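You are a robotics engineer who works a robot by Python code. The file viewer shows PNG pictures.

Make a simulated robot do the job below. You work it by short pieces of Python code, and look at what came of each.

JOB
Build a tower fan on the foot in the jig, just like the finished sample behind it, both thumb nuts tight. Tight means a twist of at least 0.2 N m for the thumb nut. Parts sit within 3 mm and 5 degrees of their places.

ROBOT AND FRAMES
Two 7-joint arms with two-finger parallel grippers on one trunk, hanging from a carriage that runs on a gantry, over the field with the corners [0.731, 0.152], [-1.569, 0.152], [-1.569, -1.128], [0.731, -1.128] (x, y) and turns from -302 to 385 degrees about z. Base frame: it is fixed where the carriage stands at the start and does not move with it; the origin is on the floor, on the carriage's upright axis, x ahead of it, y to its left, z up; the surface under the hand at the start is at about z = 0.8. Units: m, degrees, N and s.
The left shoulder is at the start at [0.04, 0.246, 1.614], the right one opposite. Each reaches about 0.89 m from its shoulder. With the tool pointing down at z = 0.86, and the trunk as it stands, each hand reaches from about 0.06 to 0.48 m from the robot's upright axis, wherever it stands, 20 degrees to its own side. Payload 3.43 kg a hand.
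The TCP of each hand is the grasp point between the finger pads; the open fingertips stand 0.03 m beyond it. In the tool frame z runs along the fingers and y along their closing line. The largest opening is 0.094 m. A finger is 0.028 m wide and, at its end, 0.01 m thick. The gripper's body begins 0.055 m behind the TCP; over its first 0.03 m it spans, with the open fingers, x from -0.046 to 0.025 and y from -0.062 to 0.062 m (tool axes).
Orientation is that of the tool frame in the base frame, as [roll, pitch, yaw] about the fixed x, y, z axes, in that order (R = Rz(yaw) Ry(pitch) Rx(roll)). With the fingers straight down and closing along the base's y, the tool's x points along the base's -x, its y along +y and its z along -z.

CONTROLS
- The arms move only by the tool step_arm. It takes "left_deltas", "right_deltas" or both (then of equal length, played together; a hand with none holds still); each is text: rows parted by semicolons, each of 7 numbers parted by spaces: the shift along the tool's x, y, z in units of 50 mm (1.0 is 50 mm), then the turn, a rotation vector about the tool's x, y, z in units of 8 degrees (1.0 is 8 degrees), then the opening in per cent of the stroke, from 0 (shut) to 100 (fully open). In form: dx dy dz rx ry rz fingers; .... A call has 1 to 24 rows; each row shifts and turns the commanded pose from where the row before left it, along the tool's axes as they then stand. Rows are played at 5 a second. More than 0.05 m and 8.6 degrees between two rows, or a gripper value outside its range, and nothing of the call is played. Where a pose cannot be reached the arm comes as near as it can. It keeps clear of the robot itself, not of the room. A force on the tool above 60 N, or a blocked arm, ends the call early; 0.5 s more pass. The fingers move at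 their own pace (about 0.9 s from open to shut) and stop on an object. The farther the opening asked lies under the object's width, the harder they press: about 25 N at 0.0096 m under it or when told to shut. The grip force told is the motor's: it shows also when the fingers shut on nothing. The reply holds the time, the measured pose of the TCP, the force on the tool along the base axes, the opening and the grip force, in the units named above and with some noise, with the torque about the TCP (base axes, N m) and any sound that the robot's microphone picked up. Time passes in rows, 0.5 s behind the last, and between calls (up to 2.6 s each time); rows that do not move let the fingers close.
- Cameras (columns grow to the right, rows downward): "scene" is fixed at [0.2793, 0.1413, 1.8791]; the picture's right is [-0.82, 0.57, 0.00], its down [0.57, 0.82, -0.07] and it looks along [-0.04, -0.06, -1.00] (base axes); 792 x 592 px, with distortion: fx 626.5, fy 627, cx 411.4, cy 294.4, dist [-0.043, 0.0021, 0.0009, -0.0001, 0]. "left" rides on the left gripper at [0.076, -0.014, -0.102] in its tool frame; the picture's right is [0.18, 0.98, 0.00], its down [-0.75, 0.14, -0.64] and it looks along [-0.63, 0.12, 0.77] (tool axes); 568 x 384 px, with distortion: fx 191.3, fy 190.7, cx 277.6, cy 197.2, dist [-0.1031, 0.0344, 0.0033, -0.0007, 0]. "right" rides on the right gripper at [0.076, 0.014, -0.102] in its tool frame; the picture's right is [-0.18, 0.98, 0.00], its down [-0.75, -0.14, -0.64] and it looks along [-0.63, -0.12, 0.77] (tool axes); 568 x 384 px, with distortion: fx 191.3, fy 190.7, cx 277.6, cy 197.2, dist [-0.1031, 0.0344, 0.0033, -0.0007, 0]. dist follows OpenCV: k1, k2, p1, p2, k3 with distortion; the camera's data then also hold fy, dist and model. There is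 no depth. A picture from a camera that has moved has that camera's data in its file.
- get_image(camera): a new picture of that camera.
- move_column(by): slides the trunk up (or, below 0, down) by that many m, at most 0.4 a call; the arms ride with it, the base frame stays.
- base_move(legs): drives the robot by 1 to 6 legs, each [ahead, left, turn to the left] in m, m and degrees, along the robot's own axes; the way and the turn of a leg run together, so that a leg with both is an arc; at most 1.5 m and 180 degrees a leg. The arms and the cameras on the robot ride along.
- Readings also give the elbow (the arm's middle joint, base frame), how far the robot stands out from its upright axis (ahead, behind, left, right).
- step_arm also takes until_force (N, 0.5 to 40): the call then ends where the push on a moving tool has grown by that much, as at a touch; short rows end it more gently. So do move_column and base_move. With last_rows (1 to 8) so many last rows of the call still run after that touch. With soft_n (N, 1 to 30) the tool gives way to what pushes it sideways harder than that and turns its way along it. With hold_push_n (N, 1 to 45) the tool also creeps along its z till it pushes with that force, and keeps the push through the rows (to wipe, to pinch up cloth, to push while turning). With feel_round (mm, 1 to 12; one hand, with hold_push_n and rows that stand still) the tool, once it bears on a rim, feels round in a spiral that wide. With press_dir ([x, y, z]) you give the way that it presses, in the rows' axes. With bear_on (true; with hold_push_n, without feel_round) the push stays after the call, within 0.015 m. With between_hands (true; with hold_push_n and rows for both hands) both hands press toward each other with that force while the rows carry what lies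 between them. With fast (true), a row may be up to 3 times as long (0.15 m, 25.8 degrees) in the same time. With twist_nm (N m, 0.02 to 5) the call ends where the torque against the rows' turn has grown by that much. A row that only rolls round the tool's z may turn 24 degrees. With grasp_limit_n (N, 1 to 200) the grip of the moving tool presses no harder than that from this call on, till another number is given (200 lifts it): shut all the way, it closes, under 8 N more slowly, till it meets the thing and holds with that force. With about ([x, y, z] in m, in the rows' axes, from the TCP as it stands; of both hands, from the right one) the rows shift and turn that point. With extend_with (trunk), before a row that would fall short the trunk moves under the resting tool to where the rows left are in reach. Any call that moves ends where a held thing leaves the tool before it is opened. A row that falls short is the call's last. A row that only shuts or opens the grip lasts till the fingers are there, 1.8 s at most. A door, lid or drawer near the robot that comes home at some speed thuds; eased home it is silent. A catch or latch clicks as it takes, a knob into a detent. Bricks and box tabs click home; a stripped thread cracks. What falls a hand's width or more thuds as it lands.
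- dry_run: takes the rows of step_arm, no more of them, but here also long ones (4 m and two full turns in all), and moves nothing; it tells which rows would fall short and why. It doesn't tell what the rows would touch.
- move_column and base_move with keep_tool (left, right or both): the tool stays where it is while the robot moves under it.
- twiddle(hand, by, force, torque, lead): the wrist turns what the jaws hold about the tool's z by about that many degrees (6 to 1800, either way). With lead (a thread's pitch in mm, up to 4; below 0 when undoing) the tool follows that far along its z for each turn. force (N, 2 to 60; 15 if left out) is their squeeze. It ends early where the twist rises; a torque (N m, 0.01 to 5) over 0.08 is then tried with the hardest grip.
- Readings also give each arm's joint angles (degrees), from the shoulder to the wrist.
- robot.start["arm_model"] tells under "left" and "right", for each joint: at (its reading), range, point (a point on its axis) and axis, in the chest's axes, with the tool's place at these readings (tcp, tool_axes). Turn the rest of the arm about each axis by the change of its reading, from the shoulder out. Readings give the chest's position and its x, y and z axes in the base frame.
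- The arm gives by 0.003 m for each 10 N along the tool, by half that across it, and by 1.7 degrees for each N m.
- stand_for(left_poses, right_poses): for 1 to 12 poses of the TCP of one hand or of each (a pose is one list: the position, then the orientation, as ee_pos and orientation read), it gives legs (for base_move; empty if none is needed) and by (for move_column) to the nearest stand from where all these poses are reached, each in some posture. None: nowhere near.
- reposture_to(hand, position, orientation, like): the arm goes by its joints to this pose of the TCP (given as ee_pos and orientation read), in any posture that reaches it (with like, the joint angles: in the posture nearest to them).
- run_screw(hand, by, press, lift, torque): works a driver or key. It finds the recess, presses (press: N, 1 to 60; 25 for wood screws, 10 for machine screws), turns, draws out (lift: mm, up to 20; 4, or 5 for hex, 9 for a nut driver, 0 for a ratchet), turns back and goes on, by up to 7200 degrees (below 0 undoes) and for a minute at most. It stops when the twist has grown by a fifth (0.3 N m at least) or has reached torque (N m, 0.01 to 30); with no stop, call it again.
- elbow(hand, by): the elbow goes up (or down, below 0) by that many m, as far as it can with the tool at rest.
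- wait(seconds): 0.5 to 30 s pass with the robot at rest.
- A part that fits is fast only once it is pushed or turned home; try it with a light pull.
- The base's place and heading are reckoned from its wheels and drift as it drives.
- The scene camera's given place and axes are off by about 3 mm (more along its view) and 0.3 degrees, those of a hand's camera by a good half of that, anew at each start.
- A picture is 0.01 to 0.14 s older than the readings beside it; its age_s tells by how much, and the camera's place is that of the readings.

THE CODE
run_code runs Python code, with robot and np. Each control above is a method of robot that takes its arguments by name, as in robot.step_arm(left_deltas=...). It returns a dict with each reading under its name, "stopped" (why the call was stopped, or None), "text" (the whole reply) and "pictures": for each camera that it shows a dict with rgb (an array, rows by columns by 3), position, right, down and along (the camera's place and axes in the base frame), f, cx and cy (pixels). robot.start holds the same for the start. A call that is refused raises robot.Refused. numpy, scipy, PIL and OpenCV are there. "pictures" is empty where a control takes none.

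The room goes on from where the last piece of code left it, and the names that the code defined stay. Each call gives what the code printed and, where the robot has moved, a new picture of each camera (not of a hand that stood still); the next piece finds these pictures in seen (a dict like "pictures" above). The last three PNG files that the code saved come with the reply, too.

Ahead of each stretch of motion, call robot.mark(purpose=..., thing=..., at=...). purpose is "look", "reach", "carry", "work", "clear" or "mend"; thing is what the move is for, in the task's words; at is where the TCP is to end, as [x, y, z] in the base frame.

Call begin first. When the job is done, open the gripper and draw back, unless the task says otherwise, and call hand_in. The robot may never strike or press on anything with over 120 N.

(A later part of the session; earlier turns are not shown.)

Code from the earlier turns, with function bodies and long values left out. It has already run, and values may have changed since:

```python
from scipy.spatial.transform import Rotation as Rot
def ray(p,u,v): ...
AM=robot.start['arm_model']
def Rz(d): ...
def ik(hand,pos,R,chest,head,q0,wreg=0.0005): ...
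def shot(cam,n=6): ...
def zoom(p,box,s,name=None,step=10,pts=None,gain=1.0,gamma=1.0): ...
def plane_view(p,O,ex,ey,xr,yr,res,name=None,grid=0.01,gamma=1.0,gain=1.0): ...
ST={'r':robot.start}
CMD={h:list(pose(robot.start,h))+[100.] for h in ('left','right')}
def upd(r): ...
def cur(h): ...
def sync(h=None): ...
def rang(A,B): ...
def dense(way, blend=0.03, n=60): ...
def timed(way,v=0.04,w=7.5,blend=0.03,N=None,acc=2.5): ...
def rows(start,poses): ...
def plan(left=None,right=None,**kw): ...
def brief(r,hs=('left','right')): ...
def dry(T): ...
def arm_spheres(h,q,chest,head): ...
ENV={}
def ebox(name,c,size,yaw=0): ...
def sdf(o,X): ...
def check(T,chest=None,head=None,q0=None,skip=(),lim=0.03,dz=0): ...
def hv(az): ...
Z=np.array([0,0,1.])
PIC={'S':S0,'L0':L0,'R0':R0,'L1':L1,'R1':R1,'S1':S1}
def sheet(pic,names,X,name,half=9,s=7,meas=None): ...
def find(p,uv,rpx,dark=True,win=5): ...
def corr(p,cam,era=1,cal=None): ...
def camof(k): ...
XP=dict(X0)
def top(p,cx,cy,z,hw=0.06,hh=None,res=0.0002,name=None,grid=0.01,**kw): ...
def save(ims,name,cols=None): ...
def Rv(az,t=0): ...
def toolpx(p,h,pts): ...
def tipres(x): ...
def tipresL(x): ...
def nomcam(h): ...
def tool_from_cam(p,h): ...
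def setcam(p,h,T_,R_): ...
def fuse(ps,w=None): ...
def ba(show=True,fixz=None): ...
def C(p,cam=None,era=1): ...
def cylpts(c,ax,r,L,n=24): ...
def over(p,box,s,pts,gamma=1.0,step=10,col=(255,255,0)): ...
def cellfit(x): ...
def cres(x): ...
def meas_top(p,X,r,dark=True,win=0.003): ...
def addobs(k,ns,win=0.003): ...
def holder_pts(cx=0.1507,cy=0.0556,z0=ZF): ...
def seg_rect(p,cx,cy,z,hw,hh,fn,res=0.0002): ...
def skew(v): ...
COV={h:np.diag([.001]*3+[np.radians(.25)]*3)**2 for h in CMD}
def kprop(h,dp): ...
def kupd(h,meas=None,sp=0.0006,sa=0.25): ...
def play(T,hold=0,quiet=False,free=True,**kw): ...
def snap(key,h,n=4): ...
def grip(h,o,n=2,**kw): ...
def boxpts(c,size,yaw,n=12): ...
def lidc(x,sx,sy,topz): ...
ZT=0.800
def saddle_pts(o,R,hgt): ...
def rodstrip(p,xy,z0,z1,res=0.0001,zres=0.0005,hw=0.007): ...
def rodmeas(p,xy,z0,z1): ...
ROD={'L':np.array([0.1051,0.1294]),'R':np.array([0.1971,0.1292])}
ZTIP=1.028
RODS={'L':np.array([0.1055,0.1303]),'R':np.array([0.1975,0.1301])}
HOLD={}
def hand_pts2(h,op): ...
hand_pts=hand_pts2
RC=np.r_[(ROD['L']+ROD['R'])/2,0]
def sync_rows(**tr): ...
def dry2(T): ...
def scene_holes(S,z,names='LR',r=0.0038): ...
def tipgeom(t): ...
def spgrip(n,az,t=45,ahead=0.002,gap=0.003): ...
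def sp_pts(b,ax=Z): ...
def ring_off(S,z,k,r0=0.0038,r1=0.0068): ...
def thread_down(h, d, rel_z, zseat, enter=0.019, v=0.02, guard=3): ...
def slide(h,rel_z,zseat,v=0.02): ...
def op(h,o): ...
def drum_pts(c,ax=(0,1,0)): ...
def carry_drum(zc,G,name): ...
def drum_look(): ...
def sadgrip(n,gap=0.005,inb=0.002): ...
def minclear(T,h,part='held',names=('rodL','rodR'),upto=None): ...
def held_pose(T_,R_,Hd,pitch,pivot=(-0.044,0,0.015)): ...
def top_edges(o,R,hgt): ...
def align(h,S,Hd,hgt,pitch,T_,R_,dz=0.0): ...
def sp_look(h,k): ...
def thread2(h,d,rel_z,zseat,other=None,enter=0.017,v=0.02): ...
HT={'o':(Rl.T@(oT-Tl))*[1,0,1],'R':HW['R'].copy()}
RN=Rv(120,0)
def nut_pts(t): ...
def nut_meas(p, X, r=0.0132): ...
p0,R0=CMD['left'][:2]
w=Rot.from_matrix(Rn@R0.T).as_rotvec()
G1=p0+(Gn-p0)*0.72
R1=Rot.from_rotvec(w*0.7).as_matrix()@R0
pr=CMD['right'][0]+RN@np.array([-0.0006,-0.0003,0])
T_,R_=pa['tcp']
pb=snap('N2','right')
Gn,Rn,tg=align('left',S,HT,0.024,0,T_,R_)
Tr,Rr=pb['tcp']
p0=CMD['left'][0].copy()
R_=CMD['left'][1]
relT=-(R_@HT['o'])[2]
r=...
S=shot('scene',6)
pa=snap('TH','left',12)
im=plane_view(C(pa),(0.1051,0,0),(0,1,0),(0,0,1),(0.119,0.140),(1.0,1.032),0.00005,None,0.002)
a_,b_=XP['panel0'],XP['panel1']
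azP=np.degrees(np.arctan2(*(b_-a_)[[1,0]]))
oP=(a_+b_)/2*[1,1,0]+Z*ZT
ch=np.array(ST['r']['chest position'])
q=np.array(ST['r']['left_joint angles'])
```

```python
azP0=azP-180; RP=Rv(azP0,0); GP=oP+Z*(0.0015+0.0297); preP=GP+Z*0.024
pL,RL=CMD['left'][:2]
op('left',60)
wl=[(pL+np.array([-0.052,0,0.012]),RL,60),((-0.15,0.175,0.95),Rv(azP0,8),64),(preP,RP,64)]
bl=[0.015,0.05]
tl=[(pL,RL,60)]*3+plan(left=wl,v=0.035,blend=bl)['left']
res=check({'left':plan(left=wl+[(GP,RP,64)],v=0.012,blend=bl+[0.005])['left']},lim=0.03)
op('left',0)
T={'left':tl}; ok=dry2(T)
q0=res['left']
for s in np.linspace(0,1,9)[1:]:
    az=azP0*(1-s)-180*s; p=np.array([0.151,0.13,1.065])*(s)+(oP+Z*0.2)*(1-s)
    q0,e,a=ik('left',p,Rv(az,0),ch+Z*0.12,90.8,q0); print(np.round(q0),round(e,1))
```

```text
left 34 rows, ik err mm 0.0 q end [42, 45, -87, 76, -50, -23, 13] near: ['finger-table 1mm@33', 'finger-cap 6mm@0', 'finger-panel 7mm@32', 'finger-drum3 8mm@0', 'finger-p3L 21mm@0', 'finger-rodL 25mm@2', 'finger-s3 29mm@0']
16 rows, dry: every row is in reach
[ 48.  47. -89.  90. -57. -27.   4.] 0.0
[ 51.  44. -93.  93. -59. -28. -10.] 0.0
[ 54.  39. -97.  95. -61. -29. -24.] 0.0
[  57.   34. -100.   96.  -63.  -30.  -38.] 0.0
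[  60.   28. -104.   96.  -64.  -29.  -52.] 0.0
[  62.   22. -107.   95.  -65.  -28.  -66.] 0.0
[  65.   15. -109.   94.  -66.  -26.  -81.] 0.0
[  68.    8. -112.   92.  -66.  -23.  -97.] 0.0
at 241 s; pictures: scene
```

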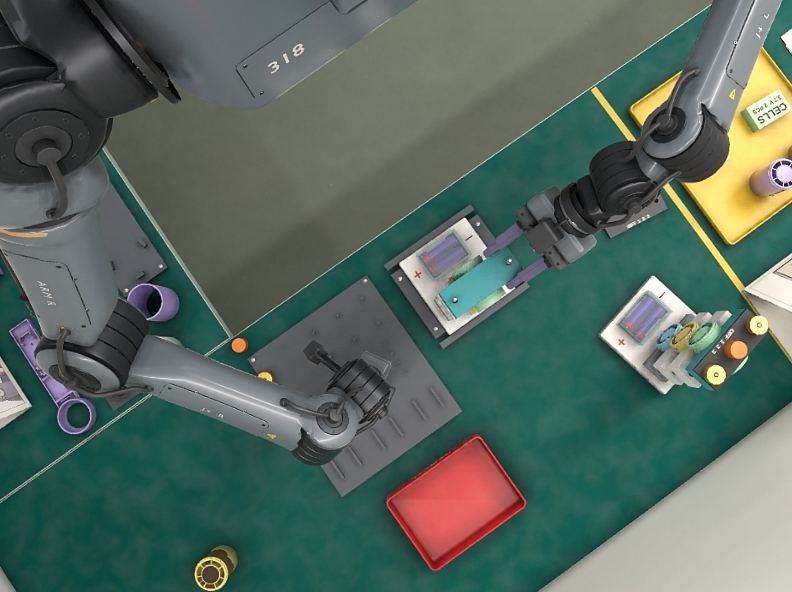

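```python
robot.mark(purpose='reach',thing='panel',at=[float(x) for x in GP])
play(T)
S=shot('scene',8); PIC['Scap']=S; pa=snap('P0','left',8)
RsP=Rz(azP0)
save([over(C(pa),(210,70,350,210),6,saddle_pts(oP,RsP,0.006)),top(C(S),0.151,0.13,1.004,0.075,0.045)],'a.png',2)
for k in 'LR':
    print(k,meas_top(C(S),np.r_[RODS[k],1.026],0.0025,False,0.003))
for n in ('panel0','panel1'):
    m=meas_top(C(pa),XP[n],0.0038,True,0.004); print(n,np.round((m[0]-XP[n])*1000,2),m[1])
```

```text
t 245.3 stopped: None | base [0.1561, -0.2015, 90.8] chest [0.1559, -0.2014, 1.467]
  left [-0.1649  0.1848  0.8564] err mm [0.3 1.  1.2] deg [0.21 0.07 0.01] F [0.1, -0.1, 0.7] M [-0.02, 0.01, 0.02] open 0.0598 grip 0.1 q [42.5, 47.9, -84.2, 81.8, -53.1, -25.2, 15.1]
  >> left joints allow a turn about the tool's z of: [210.0, -340.0]
L (array([0.105 , 0.1305, 1.026 ]), np.float32(0.0042307805))
R (array([0.1975, 0.1303, 1.026 ]), np.float32(0.004488207))
panel0 [0.59 0.11 0.  ] 0.00776486
panel1 [0.18 0.25 0.  ] 0.008095716
at 245 s; pictures: scene, left, a.png
```

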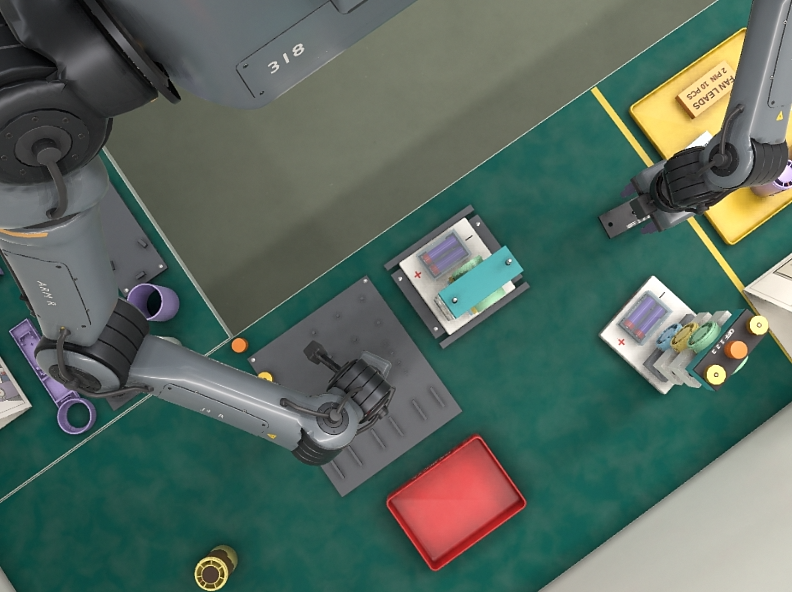

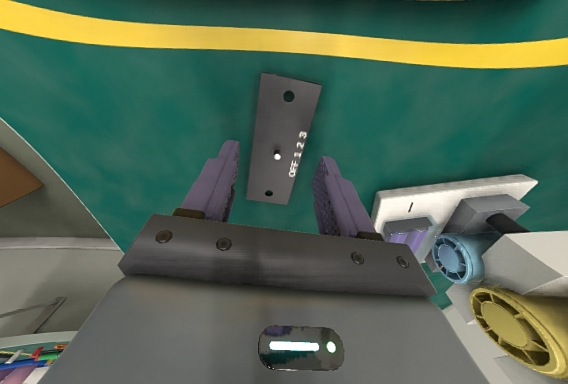

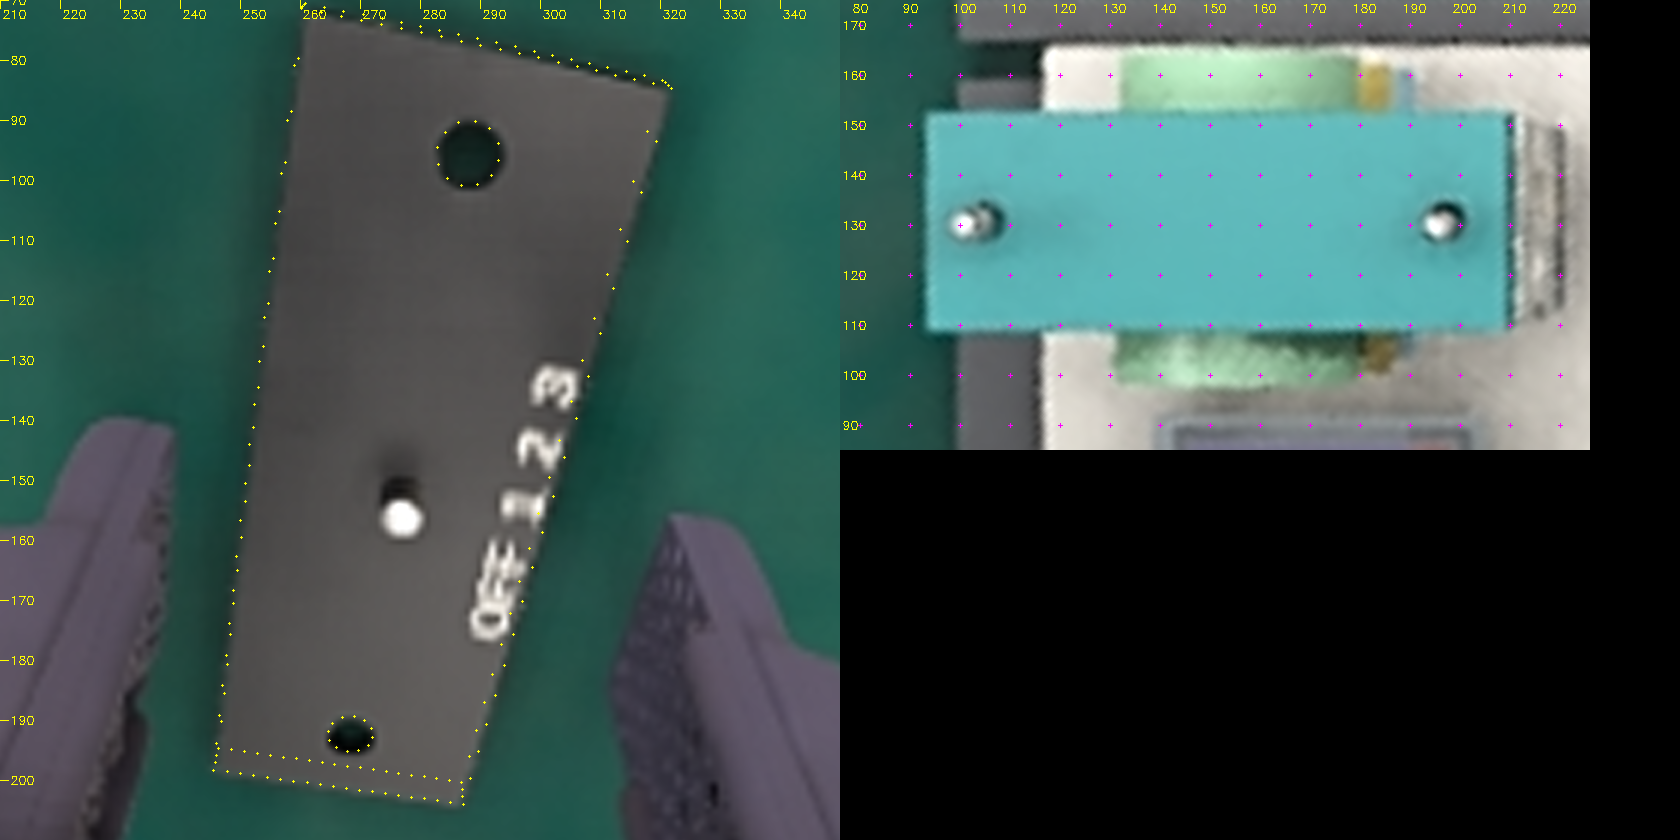

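```python
GPc=GP+np.array([0.0002,0.0001,0.0002])
r=play(plan(left=[(GPc,RP,58)],v=0.006),until_force=2.5)
pa=snap('P1','left',8); Tl,Rl=pa['tcp']
ms={n:meas_top(C(pa),XP[n],0.0038,True,0.004)[0] for n in ('panel0','panel1')}
print({n:np.round(Rl.T@(m-Tl)*1000,2) for n,m in ms.items()},np.linalg.norm(ms['panel0']-ms['panel1']))
save([over(C(pa),(210,70,350,225),6,saddle_pts(oP,RsP,0.006))],'a.png',1)
```

```text
t 247.0 stopped: None | base [0.1561, -0.2015, 90.8] chest [0.156, -0.2014, 1.467]
  left [-0.1663  0.183   0.832 ] err mm [-1.3 -0.9  0.6] deg [0.21 0.07 0.01] F [0.3, 0.1, 0.2] M [-0.01, -0.02, 0.0] open 0.0557 grip 0.0 q [41.0, 45.5, -85.0, 76.9, -49.9, -24.2, 12.2]
  >> left joints allow a turn about the tool's z of: [210.0, -330.0]
{'panel0': array([-47.18,   0.42,  25.62]), 'panel1': array([45.15,  0.48, 25.77])} 0.09233471025448779
at 247 s; pictures: scene, left, a.png
```

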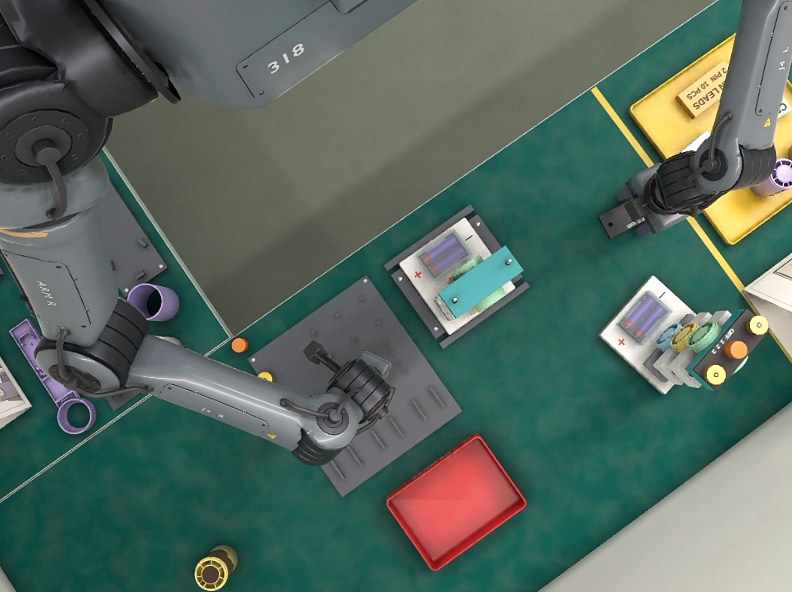

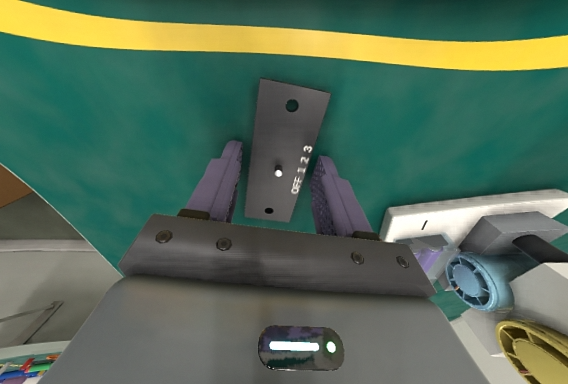

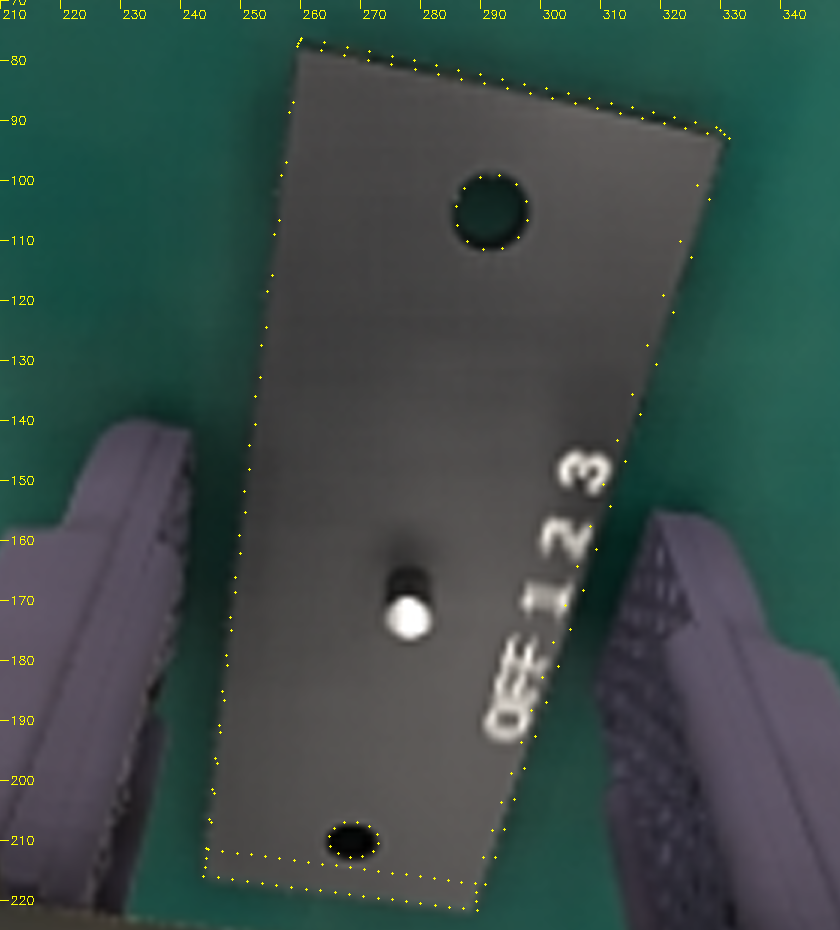

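```python
grip('left',0,3)
print(ST['r']['left_opening'] if 'left_opening' in ST['r'] else [k for k in ST['r'] if 'left' in k])
pa=snap('P2','left',8); Tl,Rl=pa['tcp']
ms={n:meas_top(C(pa),XP[n],0.0038,True,0.004)[0] for n in ('panel0','panel1')}
print({n:np.round(Rl.T@(m-Tl)*1000,2) for n,m in ms.items()},np.linalg.norm(ms['panel0']-ms['panel1']))
```

```text
t 248.3 stopped: None | base [0.1561, -0.2015, 90.8] chest [0.156, -0.2014, 1.467]
  left [-0.1662  0.1832  0.8319] err mm [-0.6 -0.3  0.2] deg [ 0.21  0.06 -0.  ] F [-0.4, -0.7, 0.0] M [0.02, 0.0, 0.02] open 0.0428 grip 25.3 q [41.0, 45.5, -85.0, 76.8, -49.9, -24.2, 12.2]
  >> left_mean force: [0.16, -0.08, 0.14] | right_mean force: [-0.35, -0.23, 0.02] | left joints allow a turn about the tool's z of: [210.0, -330.0]
0.0428
{'panel0': array([-47.26,   0.22,  25.53]), 'panel1': array([45.18,  0.26, 25.69])} 0.09244259273572386
at 248 s; pictures: scene, left
```

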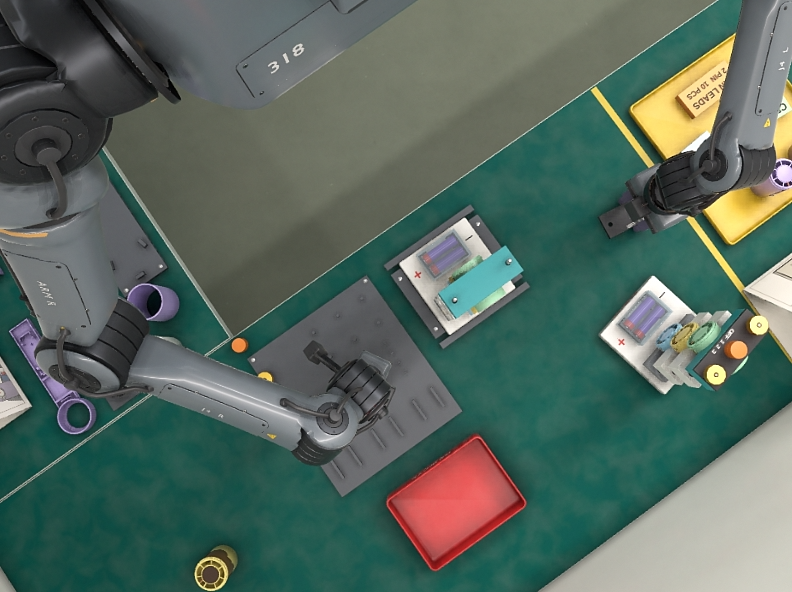

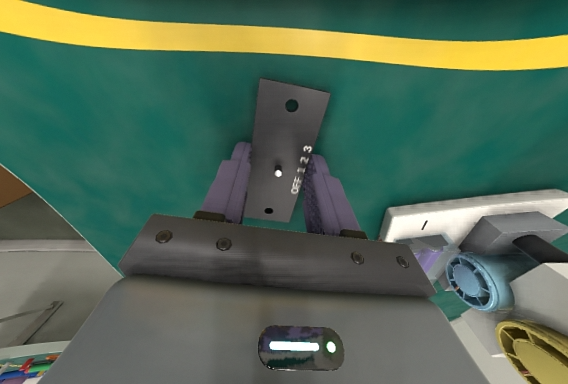

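```python
HP={'o':np.array([-0.001,0.0002,0.0313]),'R':np.diag([-1.,1,-1])}
HOLD['left']=(saddle_pts(HP['o'],HP['R'],0.006),46); ENV.pop('panel',None); ENV.pop('nut0',None)
HN={'top':np.array([0,0,0.0208])}
HOLD['right']=(np.vstack([cylpts(HN['top']+Z*0.004,Z,0.0135,0.008,16),cylpts(HN['top']+Z*0.011,Z,0.007,0.006,10)]),26)
robot.mark(purpose='carry',thing='panel',at=[0.151,0.129,1.062])
c0=np.array(ST['r']['chest position']); b0_={h:cur(h)[0] for h in ('left','right')}
r=upd(robot.move_column(by=0.12)); brief(r,['left','right'])
dz=ST['r']['chest position'][2]-c0[2]; print(dz,{h:cur(h)[0]-b0_[h] for h in b0_})
for h in ('left','right'):
    CMD[h][0]=CMD[h][0]+Z*0.12; COV[h][:3,:3]+=np.eye(3)*0.001**2; kupd(h); print(h,CMD[h][0])
```

```text
t 250.4 stopped: None | base [0.1561, -0.2015, 90.8] chest [0.1563, -0.2015, 1.5861]
  left [-0.1658  0.1843  0.9511] err mm [ -0.2   0.8 119.4] deg [ 0.21  0.06 -0.  ] F [0.0, 0.6, 0.1] M [-0.02, -0.01, 0.04] open 0.0428 grip 24.5 q [41.8, 45.4, -86.5, 76.7, -49.4, -23.7, 12.7]
  right [0.3754 0.1553 0.9594] err mm [  0.1  -0.1 118.7] deg [ 0.01 -0.22 -0.2 ] F [-0.1, 0.4, -0.9] M [-0.01, 0.02, 0.0] open 0.0242 grip 24.3 q [13.8, 32.9, -44.3, 83.5, -62.1, -52.1, 71.2]
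0.11909999999999998 {'left': array([0.0004, 0.0011, 0.1192]), 'right': array([-0.0005, -0.0001,  0.1192])}
left [-0.1657  0.1841  0.9512]
right [0.3754 0.1553 0.9597]
at 250 s; pictures: scene, right, left
```

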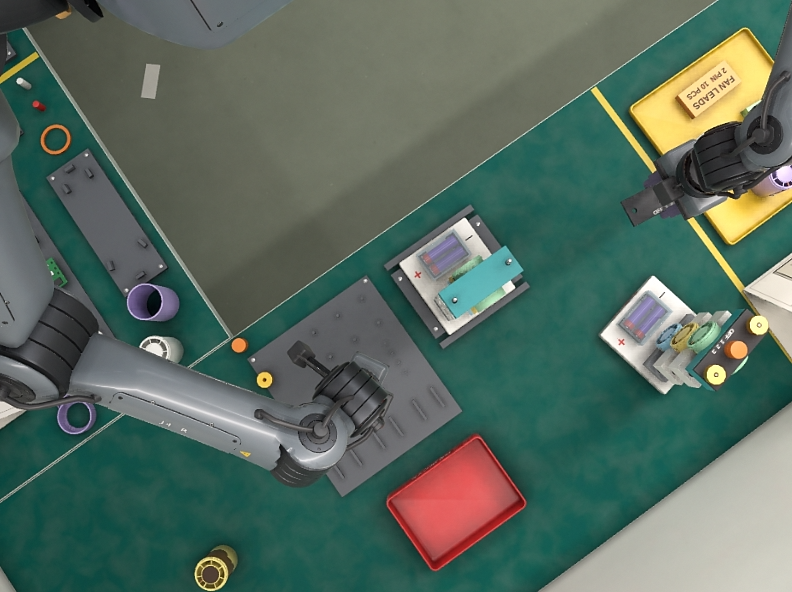

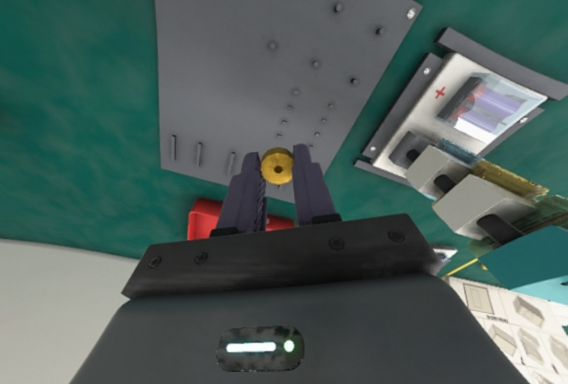

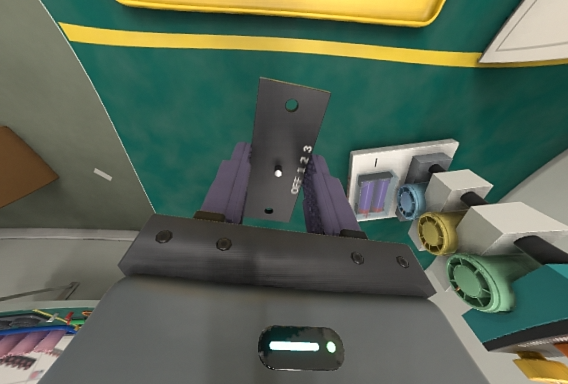

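```python
RPt=Rv(-180.12,0)
GPt=np.r_[RC[:2],ZTIP+0.003]-RPt@HP['o']; hov=GPt+np.array([0,0.030,0.005]); print(GPt)
wl=[((-0.13,0.184,1.05),Rv(-50,0),0),((-0.01,0.175,1.085),Rv(-115,0),0),(hov+np.array([-0.02,0.004,0.01]),Rv(-174,0),0),(hov,RPt,0)]
bl=[0.04,0.04,0.01]
T=plan(left=wl,v=0.035,w=8,blend=bl)
check({'left':plan(left=wl,v=0.012,w=3,blend=bl)['left']},lim=0.04)
if dry2(T):
    play(T)
pa=snap('P3','left',10); Tl,Rl=pa['tcp']
tips=np.array([np.r_[ROD[k][:2],1.026] for k in 'LR'])
save([over(C(pa),(215,60,375,225),6,np.vstack([cylpts(t,Z,0.003,0,12) for t in tips]+[saddle_pts(Tl+Rl@HP['o'],Rl@HP['R'],0.006),saddle_pts(np.r_[RC[:2],0.9805],np.eye(3),0.024)]))],'a.png',1)
```

```text
[0.1521 0.1295 1.0623]
left 60 rows, ik err mm 0.0 q end [67, 8, -108, 87, -67, -22, -102] near: ['held-rodL 9mm@59', 'held-rodR 9mm@59', 'finger-rodL 20mm@54', 'finger-rodR 30mm@59', 'held-cap 31mm@59', 'finger-cap 32mm@59']
24 rows, dry: every row is in reach
t 255.6 stopped: None | base [0.1561, -0.2015, 90.8] chest [0.1562, -0.2014, 1.5863]
  left [0.1531 0.1578 1.0655] err mm [ 1.  -1.7 -1.8] deg [ 0.2   0.5  -0.28] F [0.8, -0.1, 0.3] M [-0.01, -0.03, 0.02] open 0.0428 grip 25.0 q [66.1, 7.6, -107.9, 86.6, -67.8, -22.6, -102.6]
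  >> left joints allow a turn about the tool's z of: [90.0, -280.0]
at 256 s; pictures: scene, left, a.png
```

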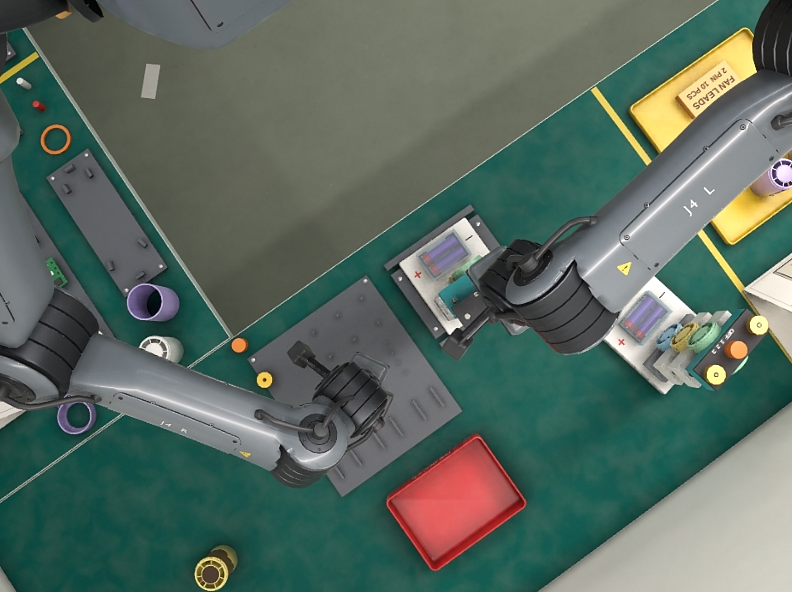

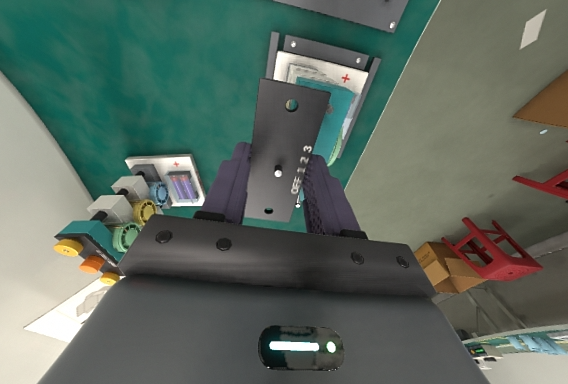

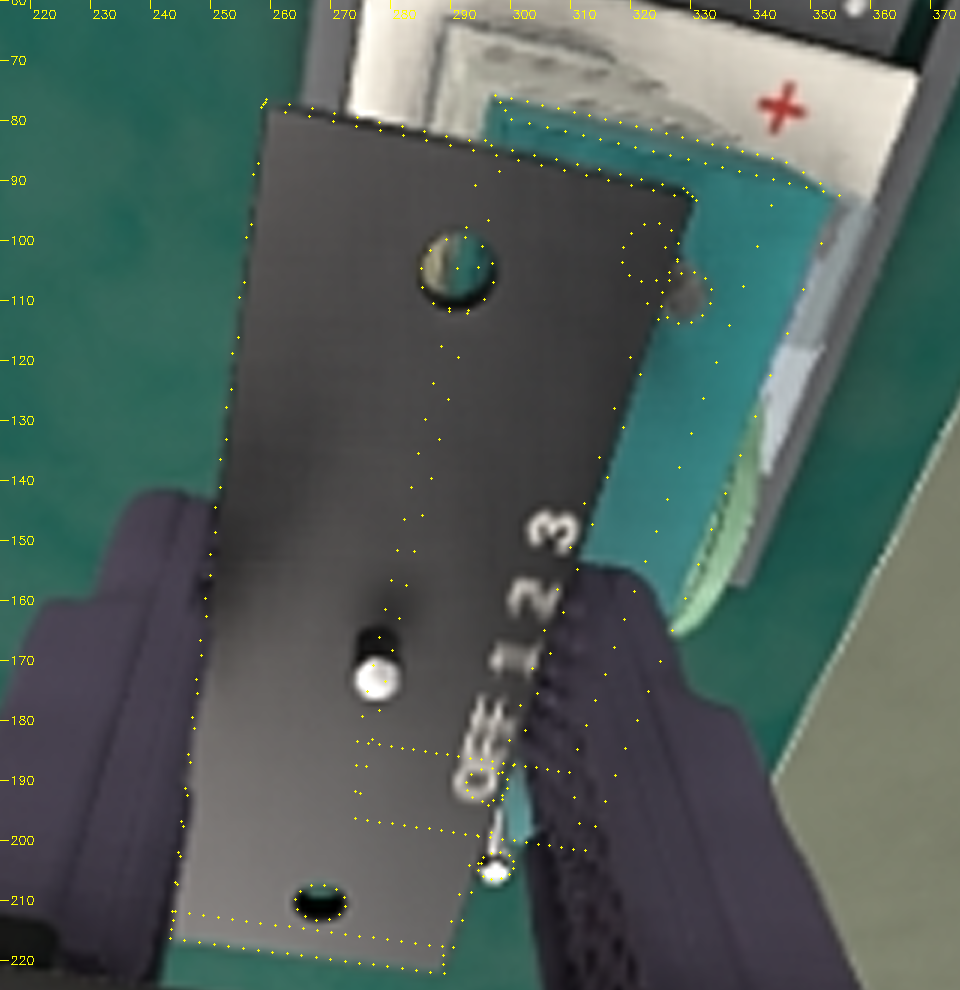

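```python
Cp=C(pa)
def on_tool(p,uv,zt):
    T_,R_=p['tcp']; q=C(p); r=R_.T@ray(q,*uv); c=R_.T@(q['position']-T_); return c+r*(zt-c[2])/r[2]
hz=(Tl+Rl@np.array([0,0,0.0252]))[2]
holes={}
for k,x in (('R',0.045),('L',-0.047)):
    X=Tl+Rl@np.array([x,0.0002,0.0252]); holes[k]=X
mL=meas_top(Cp,tips[0],0.002,False,0.003); print('far tip',np.round((mL[0]-tips[0])*1000,2),mL[1])
mH=meas_top(Cp,holes['L'],0.0038,True,0.003); print('far hole',np.round((mH[0]-holes['L'])*1000,2))
save([top(Cp,0.197,0.14,1.026,0.015,0.025,res=0.00006,grid=0.002),top(Cp,0.105,0.14,1.026,0.015,0.025,res=0.00006,grid=0.002),top(Cp,holes['R'][0],holes['R'][1],holes['R'][2],0.01,res=0.00006,grid=0.002)],'a.png',3)
print(holes, ROD)
```

```text
far tip [-1.65 -0.24  0.  ] 0.004336474
far hole [-0.53 -0.02  0.  ]
{'R': array([0.1977, 0.1577, 1.0403]), 'L': array([0.1057, 0.1582, 1.0408])} {'L': array([0.1051, 0.1294]), 'R': array([0.1971, 0.1292])}
at 256 s; pictures: a.png
```

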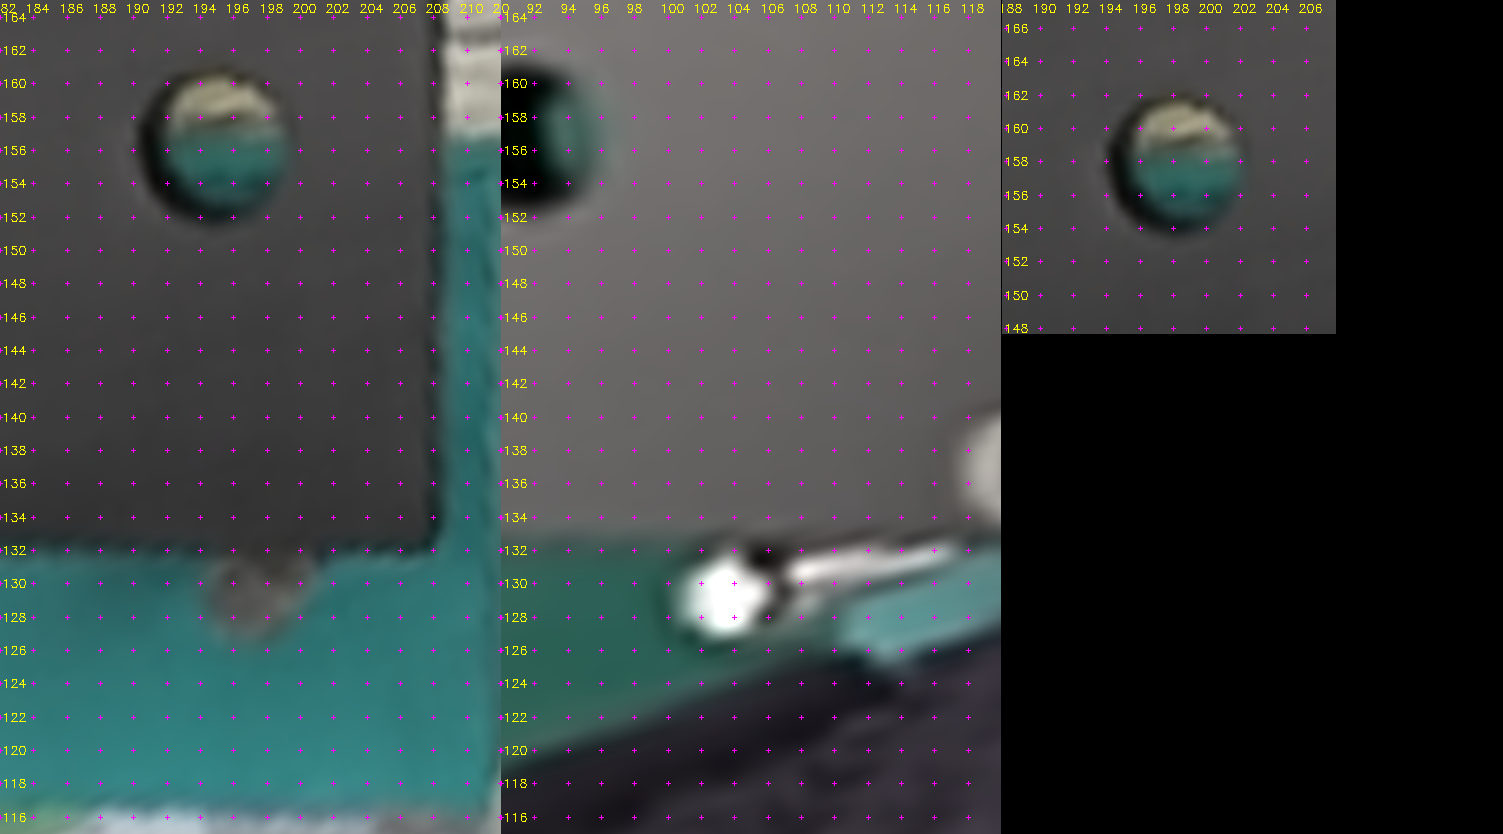

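```python
p0,R0=CMD['left'][:2]
dR=Rot.from_rotvec(np.radians([-0.1,-0.3,0.28])).as_matrix()
mid=Tl+Rl@HP['o']
G1=p0+np.array([-0.0007,-0.0277,-0.0035])+(dR@(Tl-mid)-(Tl-mid)); R1=dR@R0
play(plan(left=[(G1,R1,0)],v=0.008),free=False)
pa=snap('P4','left',10); Tl,Rl=pa['tcp']; Cp=C(pa); S=shot('scene',8)
hR=Tl+Rl@np.array([0.0454,0.0002,0.0252]); hL=Tl+Rl@np.array([-0.0466,0.0002,0.0252]); print(hR,hL)
scene_holes(S,hR[2],'R')
save([over(Cp,(245,60,345,225),5,np.vstack([cylpts(t+Z*0.002,Z,0.003,0,12) for t in tips]+[saddle_pts(np.r_[RC[:2]+[0,0.0007],0.9805],np.eye(3),0.024)])),top(Cp,0.197,0.13,1.028,0.015,0.025,res=0.00006,grid=0.002),top(C(S),0.195,0.13,hR[2],0.02,0.025,res=0.00007,grid=0.005)],'a.png',3)
```

```text
t 257.3 stopped: None | base [0.1561, -0.2015, 90.8] chest [0.1563, -0.2014, 1.5863]
  left [0.1521 0.1318 1.0625] err mm [0.1 1.2 0. ] deg [ 0.29  0.66 -0.34] F [0.4, 0.5, -1.0] M [0.01, 0.04, 0.0] open 0.0428 grip 25.5 q [64.8, 8.1, -108.7, 90.6, -68.2, -25.3, -99.1]
  >> left joints allow a turn about the tool's z of: [90.0, -280.0]
[0.1973 0.131  1.037 ] [0.1053 0.1312 1.0373]
scene hole R off mm [-2.81  6.02] dia 8.8
at 257 s; pictures: scene, left, a.png
```

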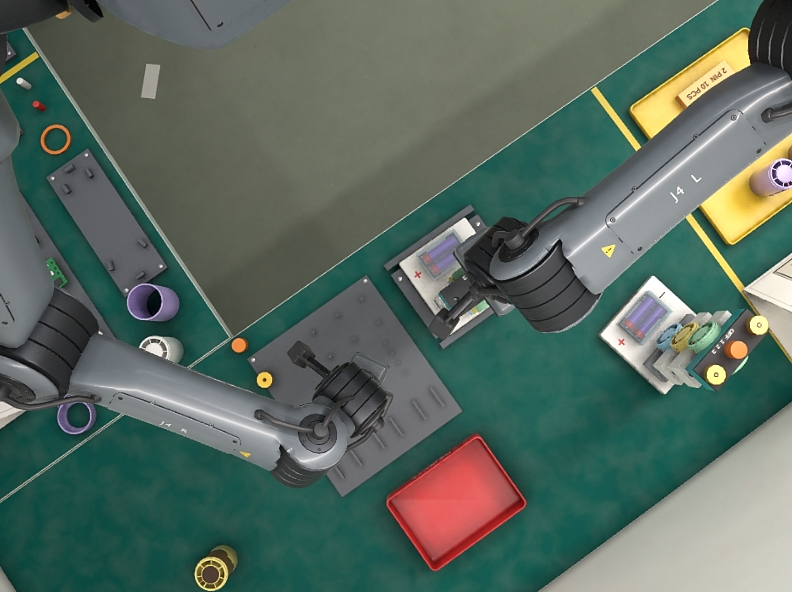

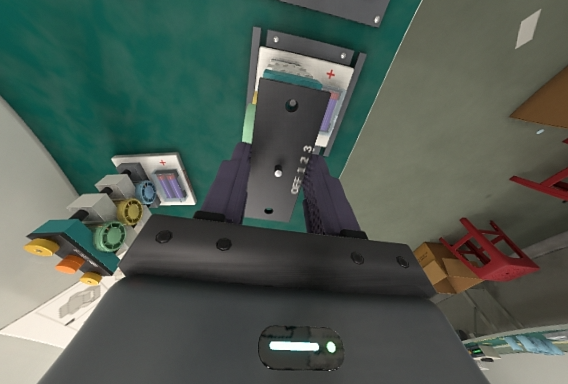

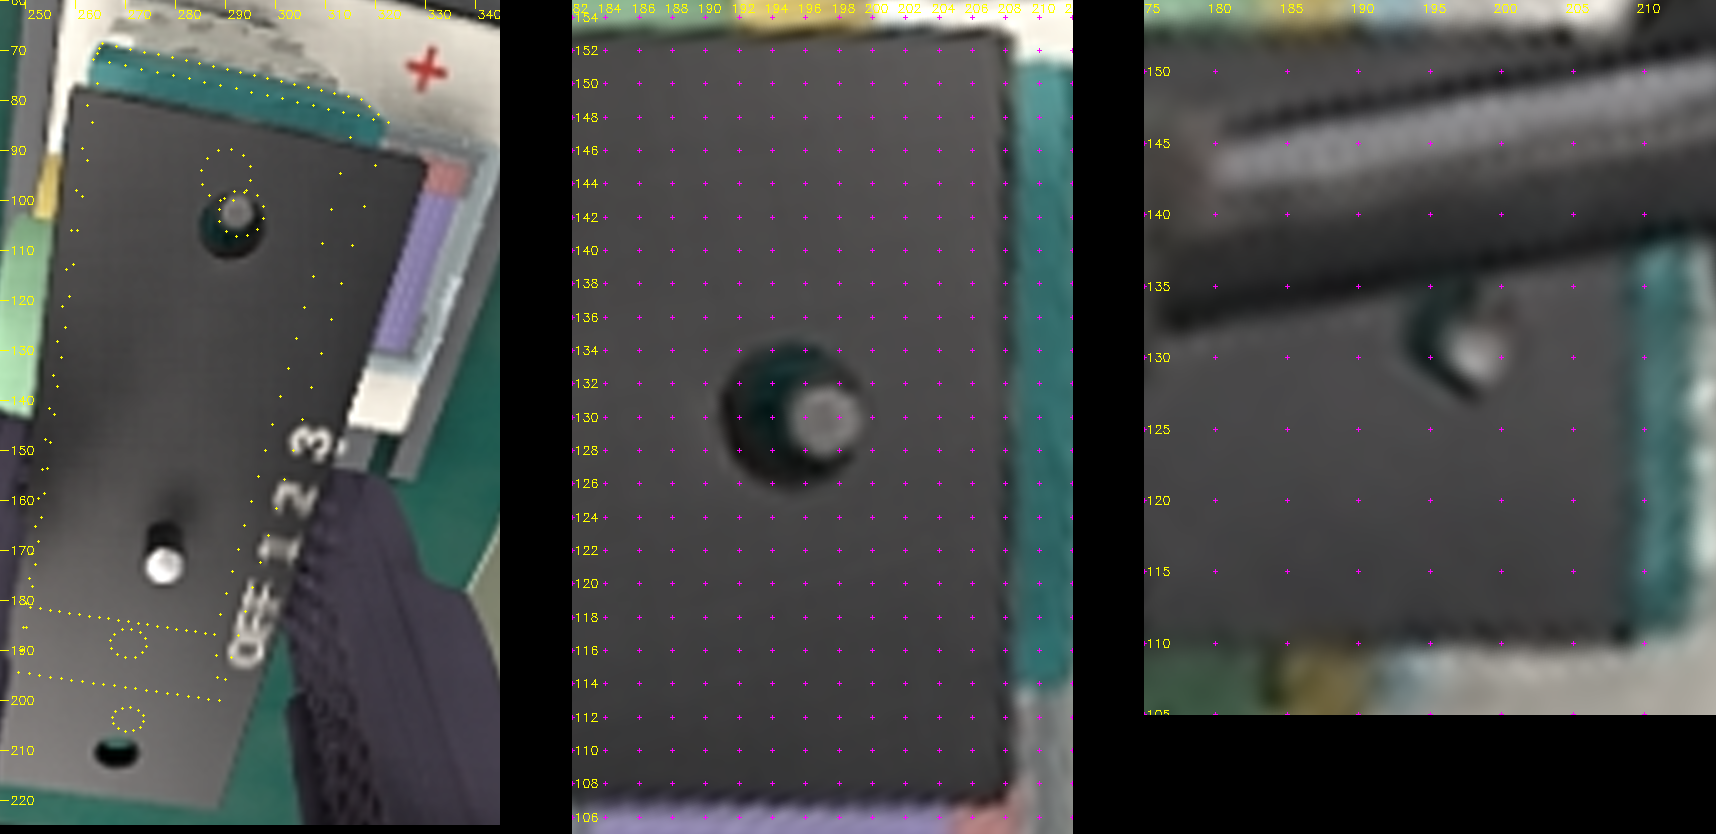

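```python
p0=CMD['left'][0]+np.array([0,-0.0009,0]); R_=CMD['left'][1]
robot.mark(purpose='carry',thing='panel',at=[float(p0[0]),float(p0[1]),1.036])
r=play(plan(left=[(p0-Z*0.0005,R_,0),((p0[0],p0[1],1.0045+0.0313-0.004),R_,0)],v=0.0045,blend=0.0004),until_force=3,free=False)
print('underside',cur('left')[0][2]-0.0313)
pa=snap('P5','left',8); pb=snap(None,'right',6)
save([zoom(C(pa),(235,60,355,230),5),zoom(C(pb),(400,140,568,320),5)],'a.png',2)
```

```text
t 259.5 stopped: stopped in row 9 (left hand): the force on the tool changed by as much as was asked; the commanded pose now lies on the row's line, as far along as the tool got | base [0.1561, -0.2015, 90.8] chest [0.1562, -0.2014, 1.5862]
  left [0.1516 0.1294 1.0367] err mm [-0.4 -0.3  0.1] deg [ 0.19  0.46 -0.33] F [0.1, -0.6, 1.1] M [-0.02, -0.1, -0.05] open 0.0428 grip 25.2 q [62.7, 7.4, -110.4, 87.0, -64.7, -25.9, -102.3]
  >> left joints allow a turn about the tool's z of: [90.0, -290.0] | stopped in row 9 (left hand): the force on the tool changed by as much as was asked; the commanded pose now lies on the row's line, as far along as the tool got
underside 1.0053999999999998
at 260 s; pictures: scene, left, a.png
```

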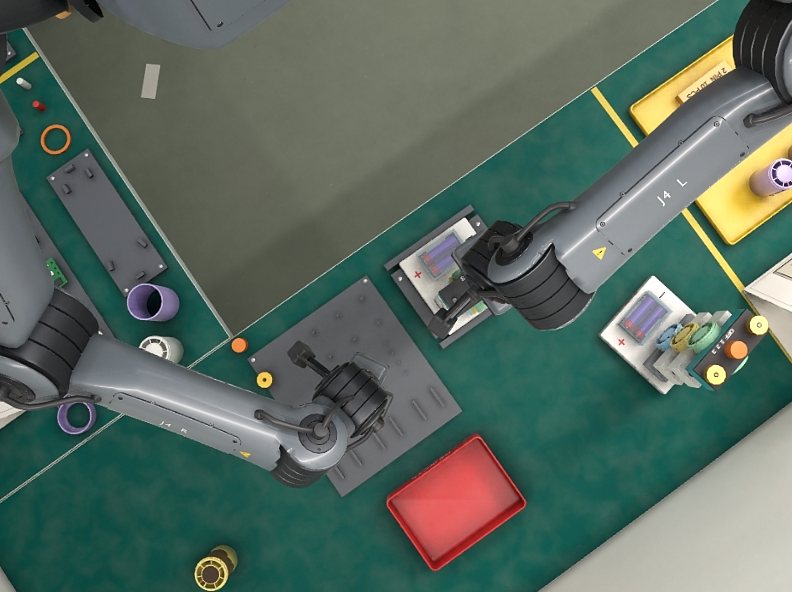

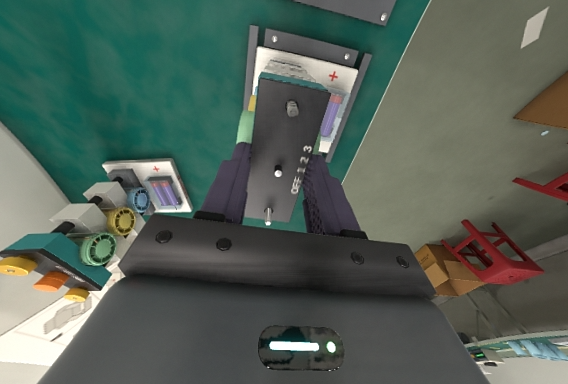

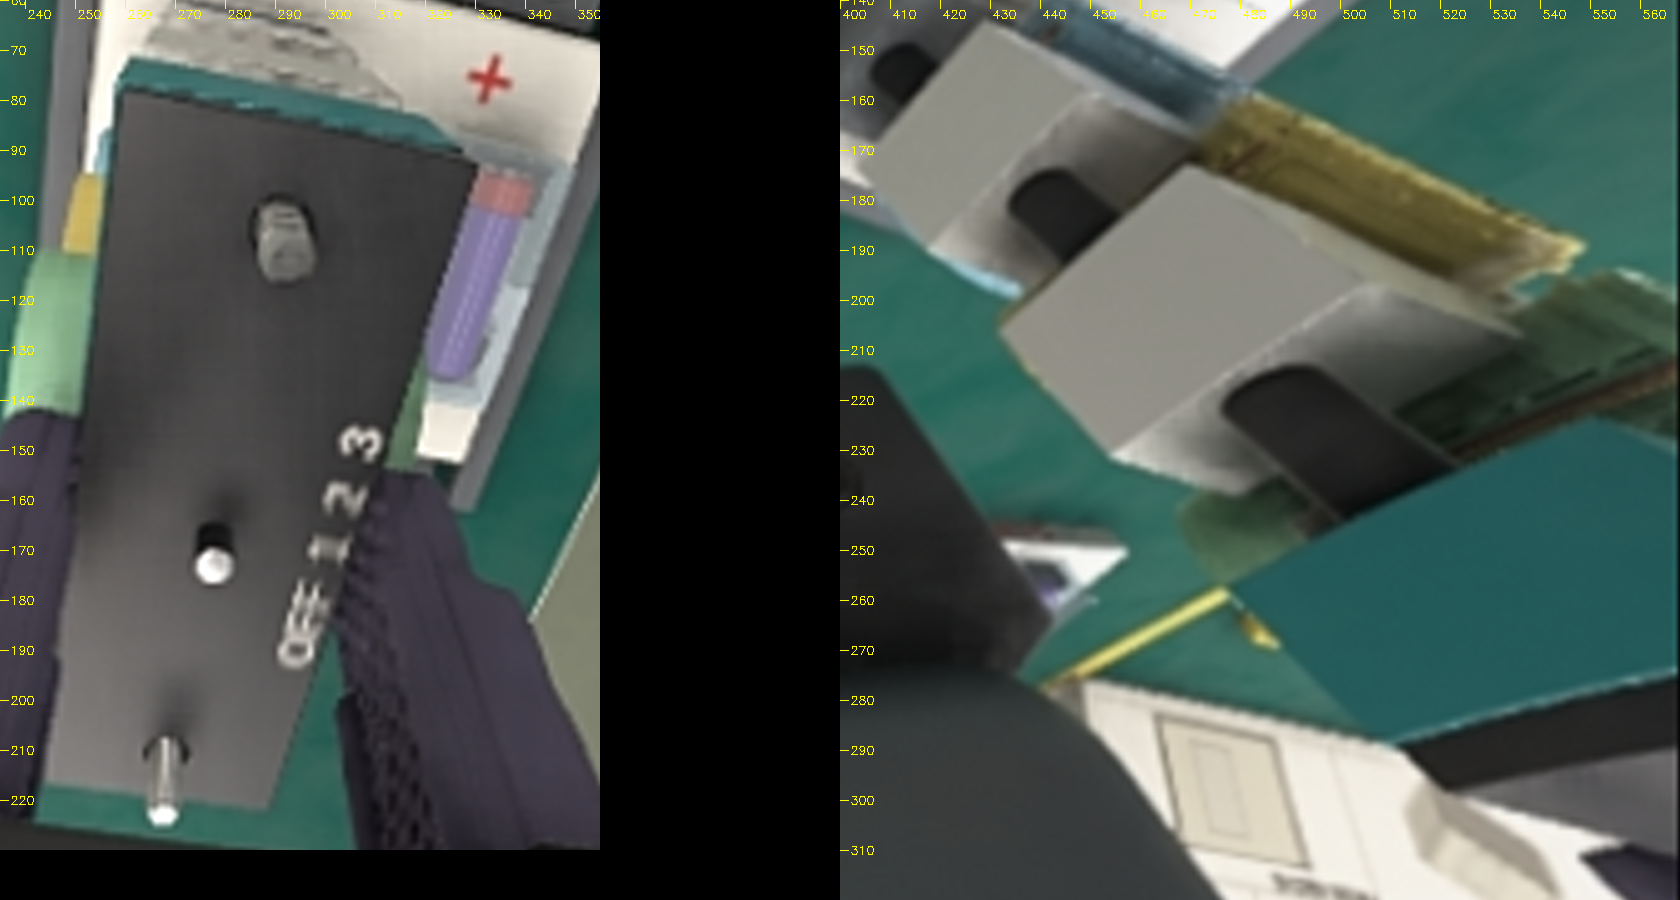

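```python
ebox('pan',(0.1511,0.1295,1.008),(0.116,0.044,0.006)); ebox('spindle',(0.1511,0.1295,1.016),(0.006,0.006,0.01)); HOLD.pop('left',None)
from scipy.spatial import cKDTree
def handhand(T):
    chest=np.array(ST['r']['chest position']); head=ST['r']['robot x, y, heading'][2]
    q={h:np.array(ST['r'][h+'_joint angles']) for h in ('left','right')}; out=[]
    n=len(next(iter(T.values())))
    for i in range(n):
        it={}
        for h in q:
            p,R,g=T[h][i] if h in T else CMD[h]
            q[h],e,a=ik(h,p,R,chest,head,q[h]); d={k:(v@R.T+p,0) for k,v in hand_pts(h,g).items()}; d.update(arm_spheres(h,q[h],chest,head)); it[h]=d
        out.append(min((cKDTree(np.atleast_2d(a[0])).query(np.atleast_2d(b[0]))[0].min()-a[1]-b[1],ka,kb) for ka,a in it['left'].items() for kb,b in it['right'].items()))
    m=min(out); print('hand-hand min %.0f mm'%(m[0]*1000),m[1:], 'row',out.index(m)); return out
pL,RL=CMD['left'][:2]
op('left',58)
PARK=np.array([-0.05,0.129,0.995])
wl=[(pL+np.array([-0.005,0,0.04]),RL,58),((0.02,0.129,1.085),Rv(-125,0),70),((-0.055,0.129,1.05),Rv(-55,12),70),(PARK,Rv(0,45),70)]
bl=[0.02,0.04,0.03]
tl=[(pL,RL,58)]*2+plan(left=wl,v=0.04,w=8.3,blend=bl)['left']
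check({'left':plan(left=wl,v=0.012,w=3,blend=bl)['left']},lim=0.04)
op('left',0)
RNt=Rv(270,0); NB=0.0350
hovN=np.array([0.1971,0.1296-0.014,ZTIP+0.005+NB])
wr=[((0.36,0.14,1.06),Rv(175,0),0),(hovN+np.array([0.03,0,0.014]),Rv(255,0),0),(hovN,RNt,0)]
br=[0.05,0.015]
tr=plan(right=wr,v=0.03,w=8,blend=br)['right']
check({'right':plan(right=wr,v=0.012,w=3,blend=br)['right']},lim=0.04)
T=sync_rows(left=(0,tl),right=(max(0,len(tl)-len(tr)),tr)); print(len(tl),len(tr)); handhand(T); ok=dry2(T)
```

```text
left 67 rows, ik err mm 0.0 q end [28, 52, -75, 85, -35, 15, 13] near: ['finger-pan 5mm@0', 'finger-cap 7mm@0', 'finger-drum3 15mm@0', 'finger-spindle 24mm@0', 'finger-rodL 28mm@13', 'finger-rodR 37mm@0']
right 52 rows, ik err mm 0.0 q end [51, 19, -91, 97, -80, -38, -14] near: ['held-rodR 6mm@51', 'finger-rodR 13mm@50', 'held-pan 22mm@51', 'finger-spindle 27mm@51', 'finger-pan 27mm@51', 'held-cap 28mm@51', 'finger-cap 33mm@51', 'held-spindle 36mm@51']
28 21
hand-hand min 67 mm ('cam', 'j6') row 0
28 rows, dry: every row is in reach
at 260 s; pictures: scene
```

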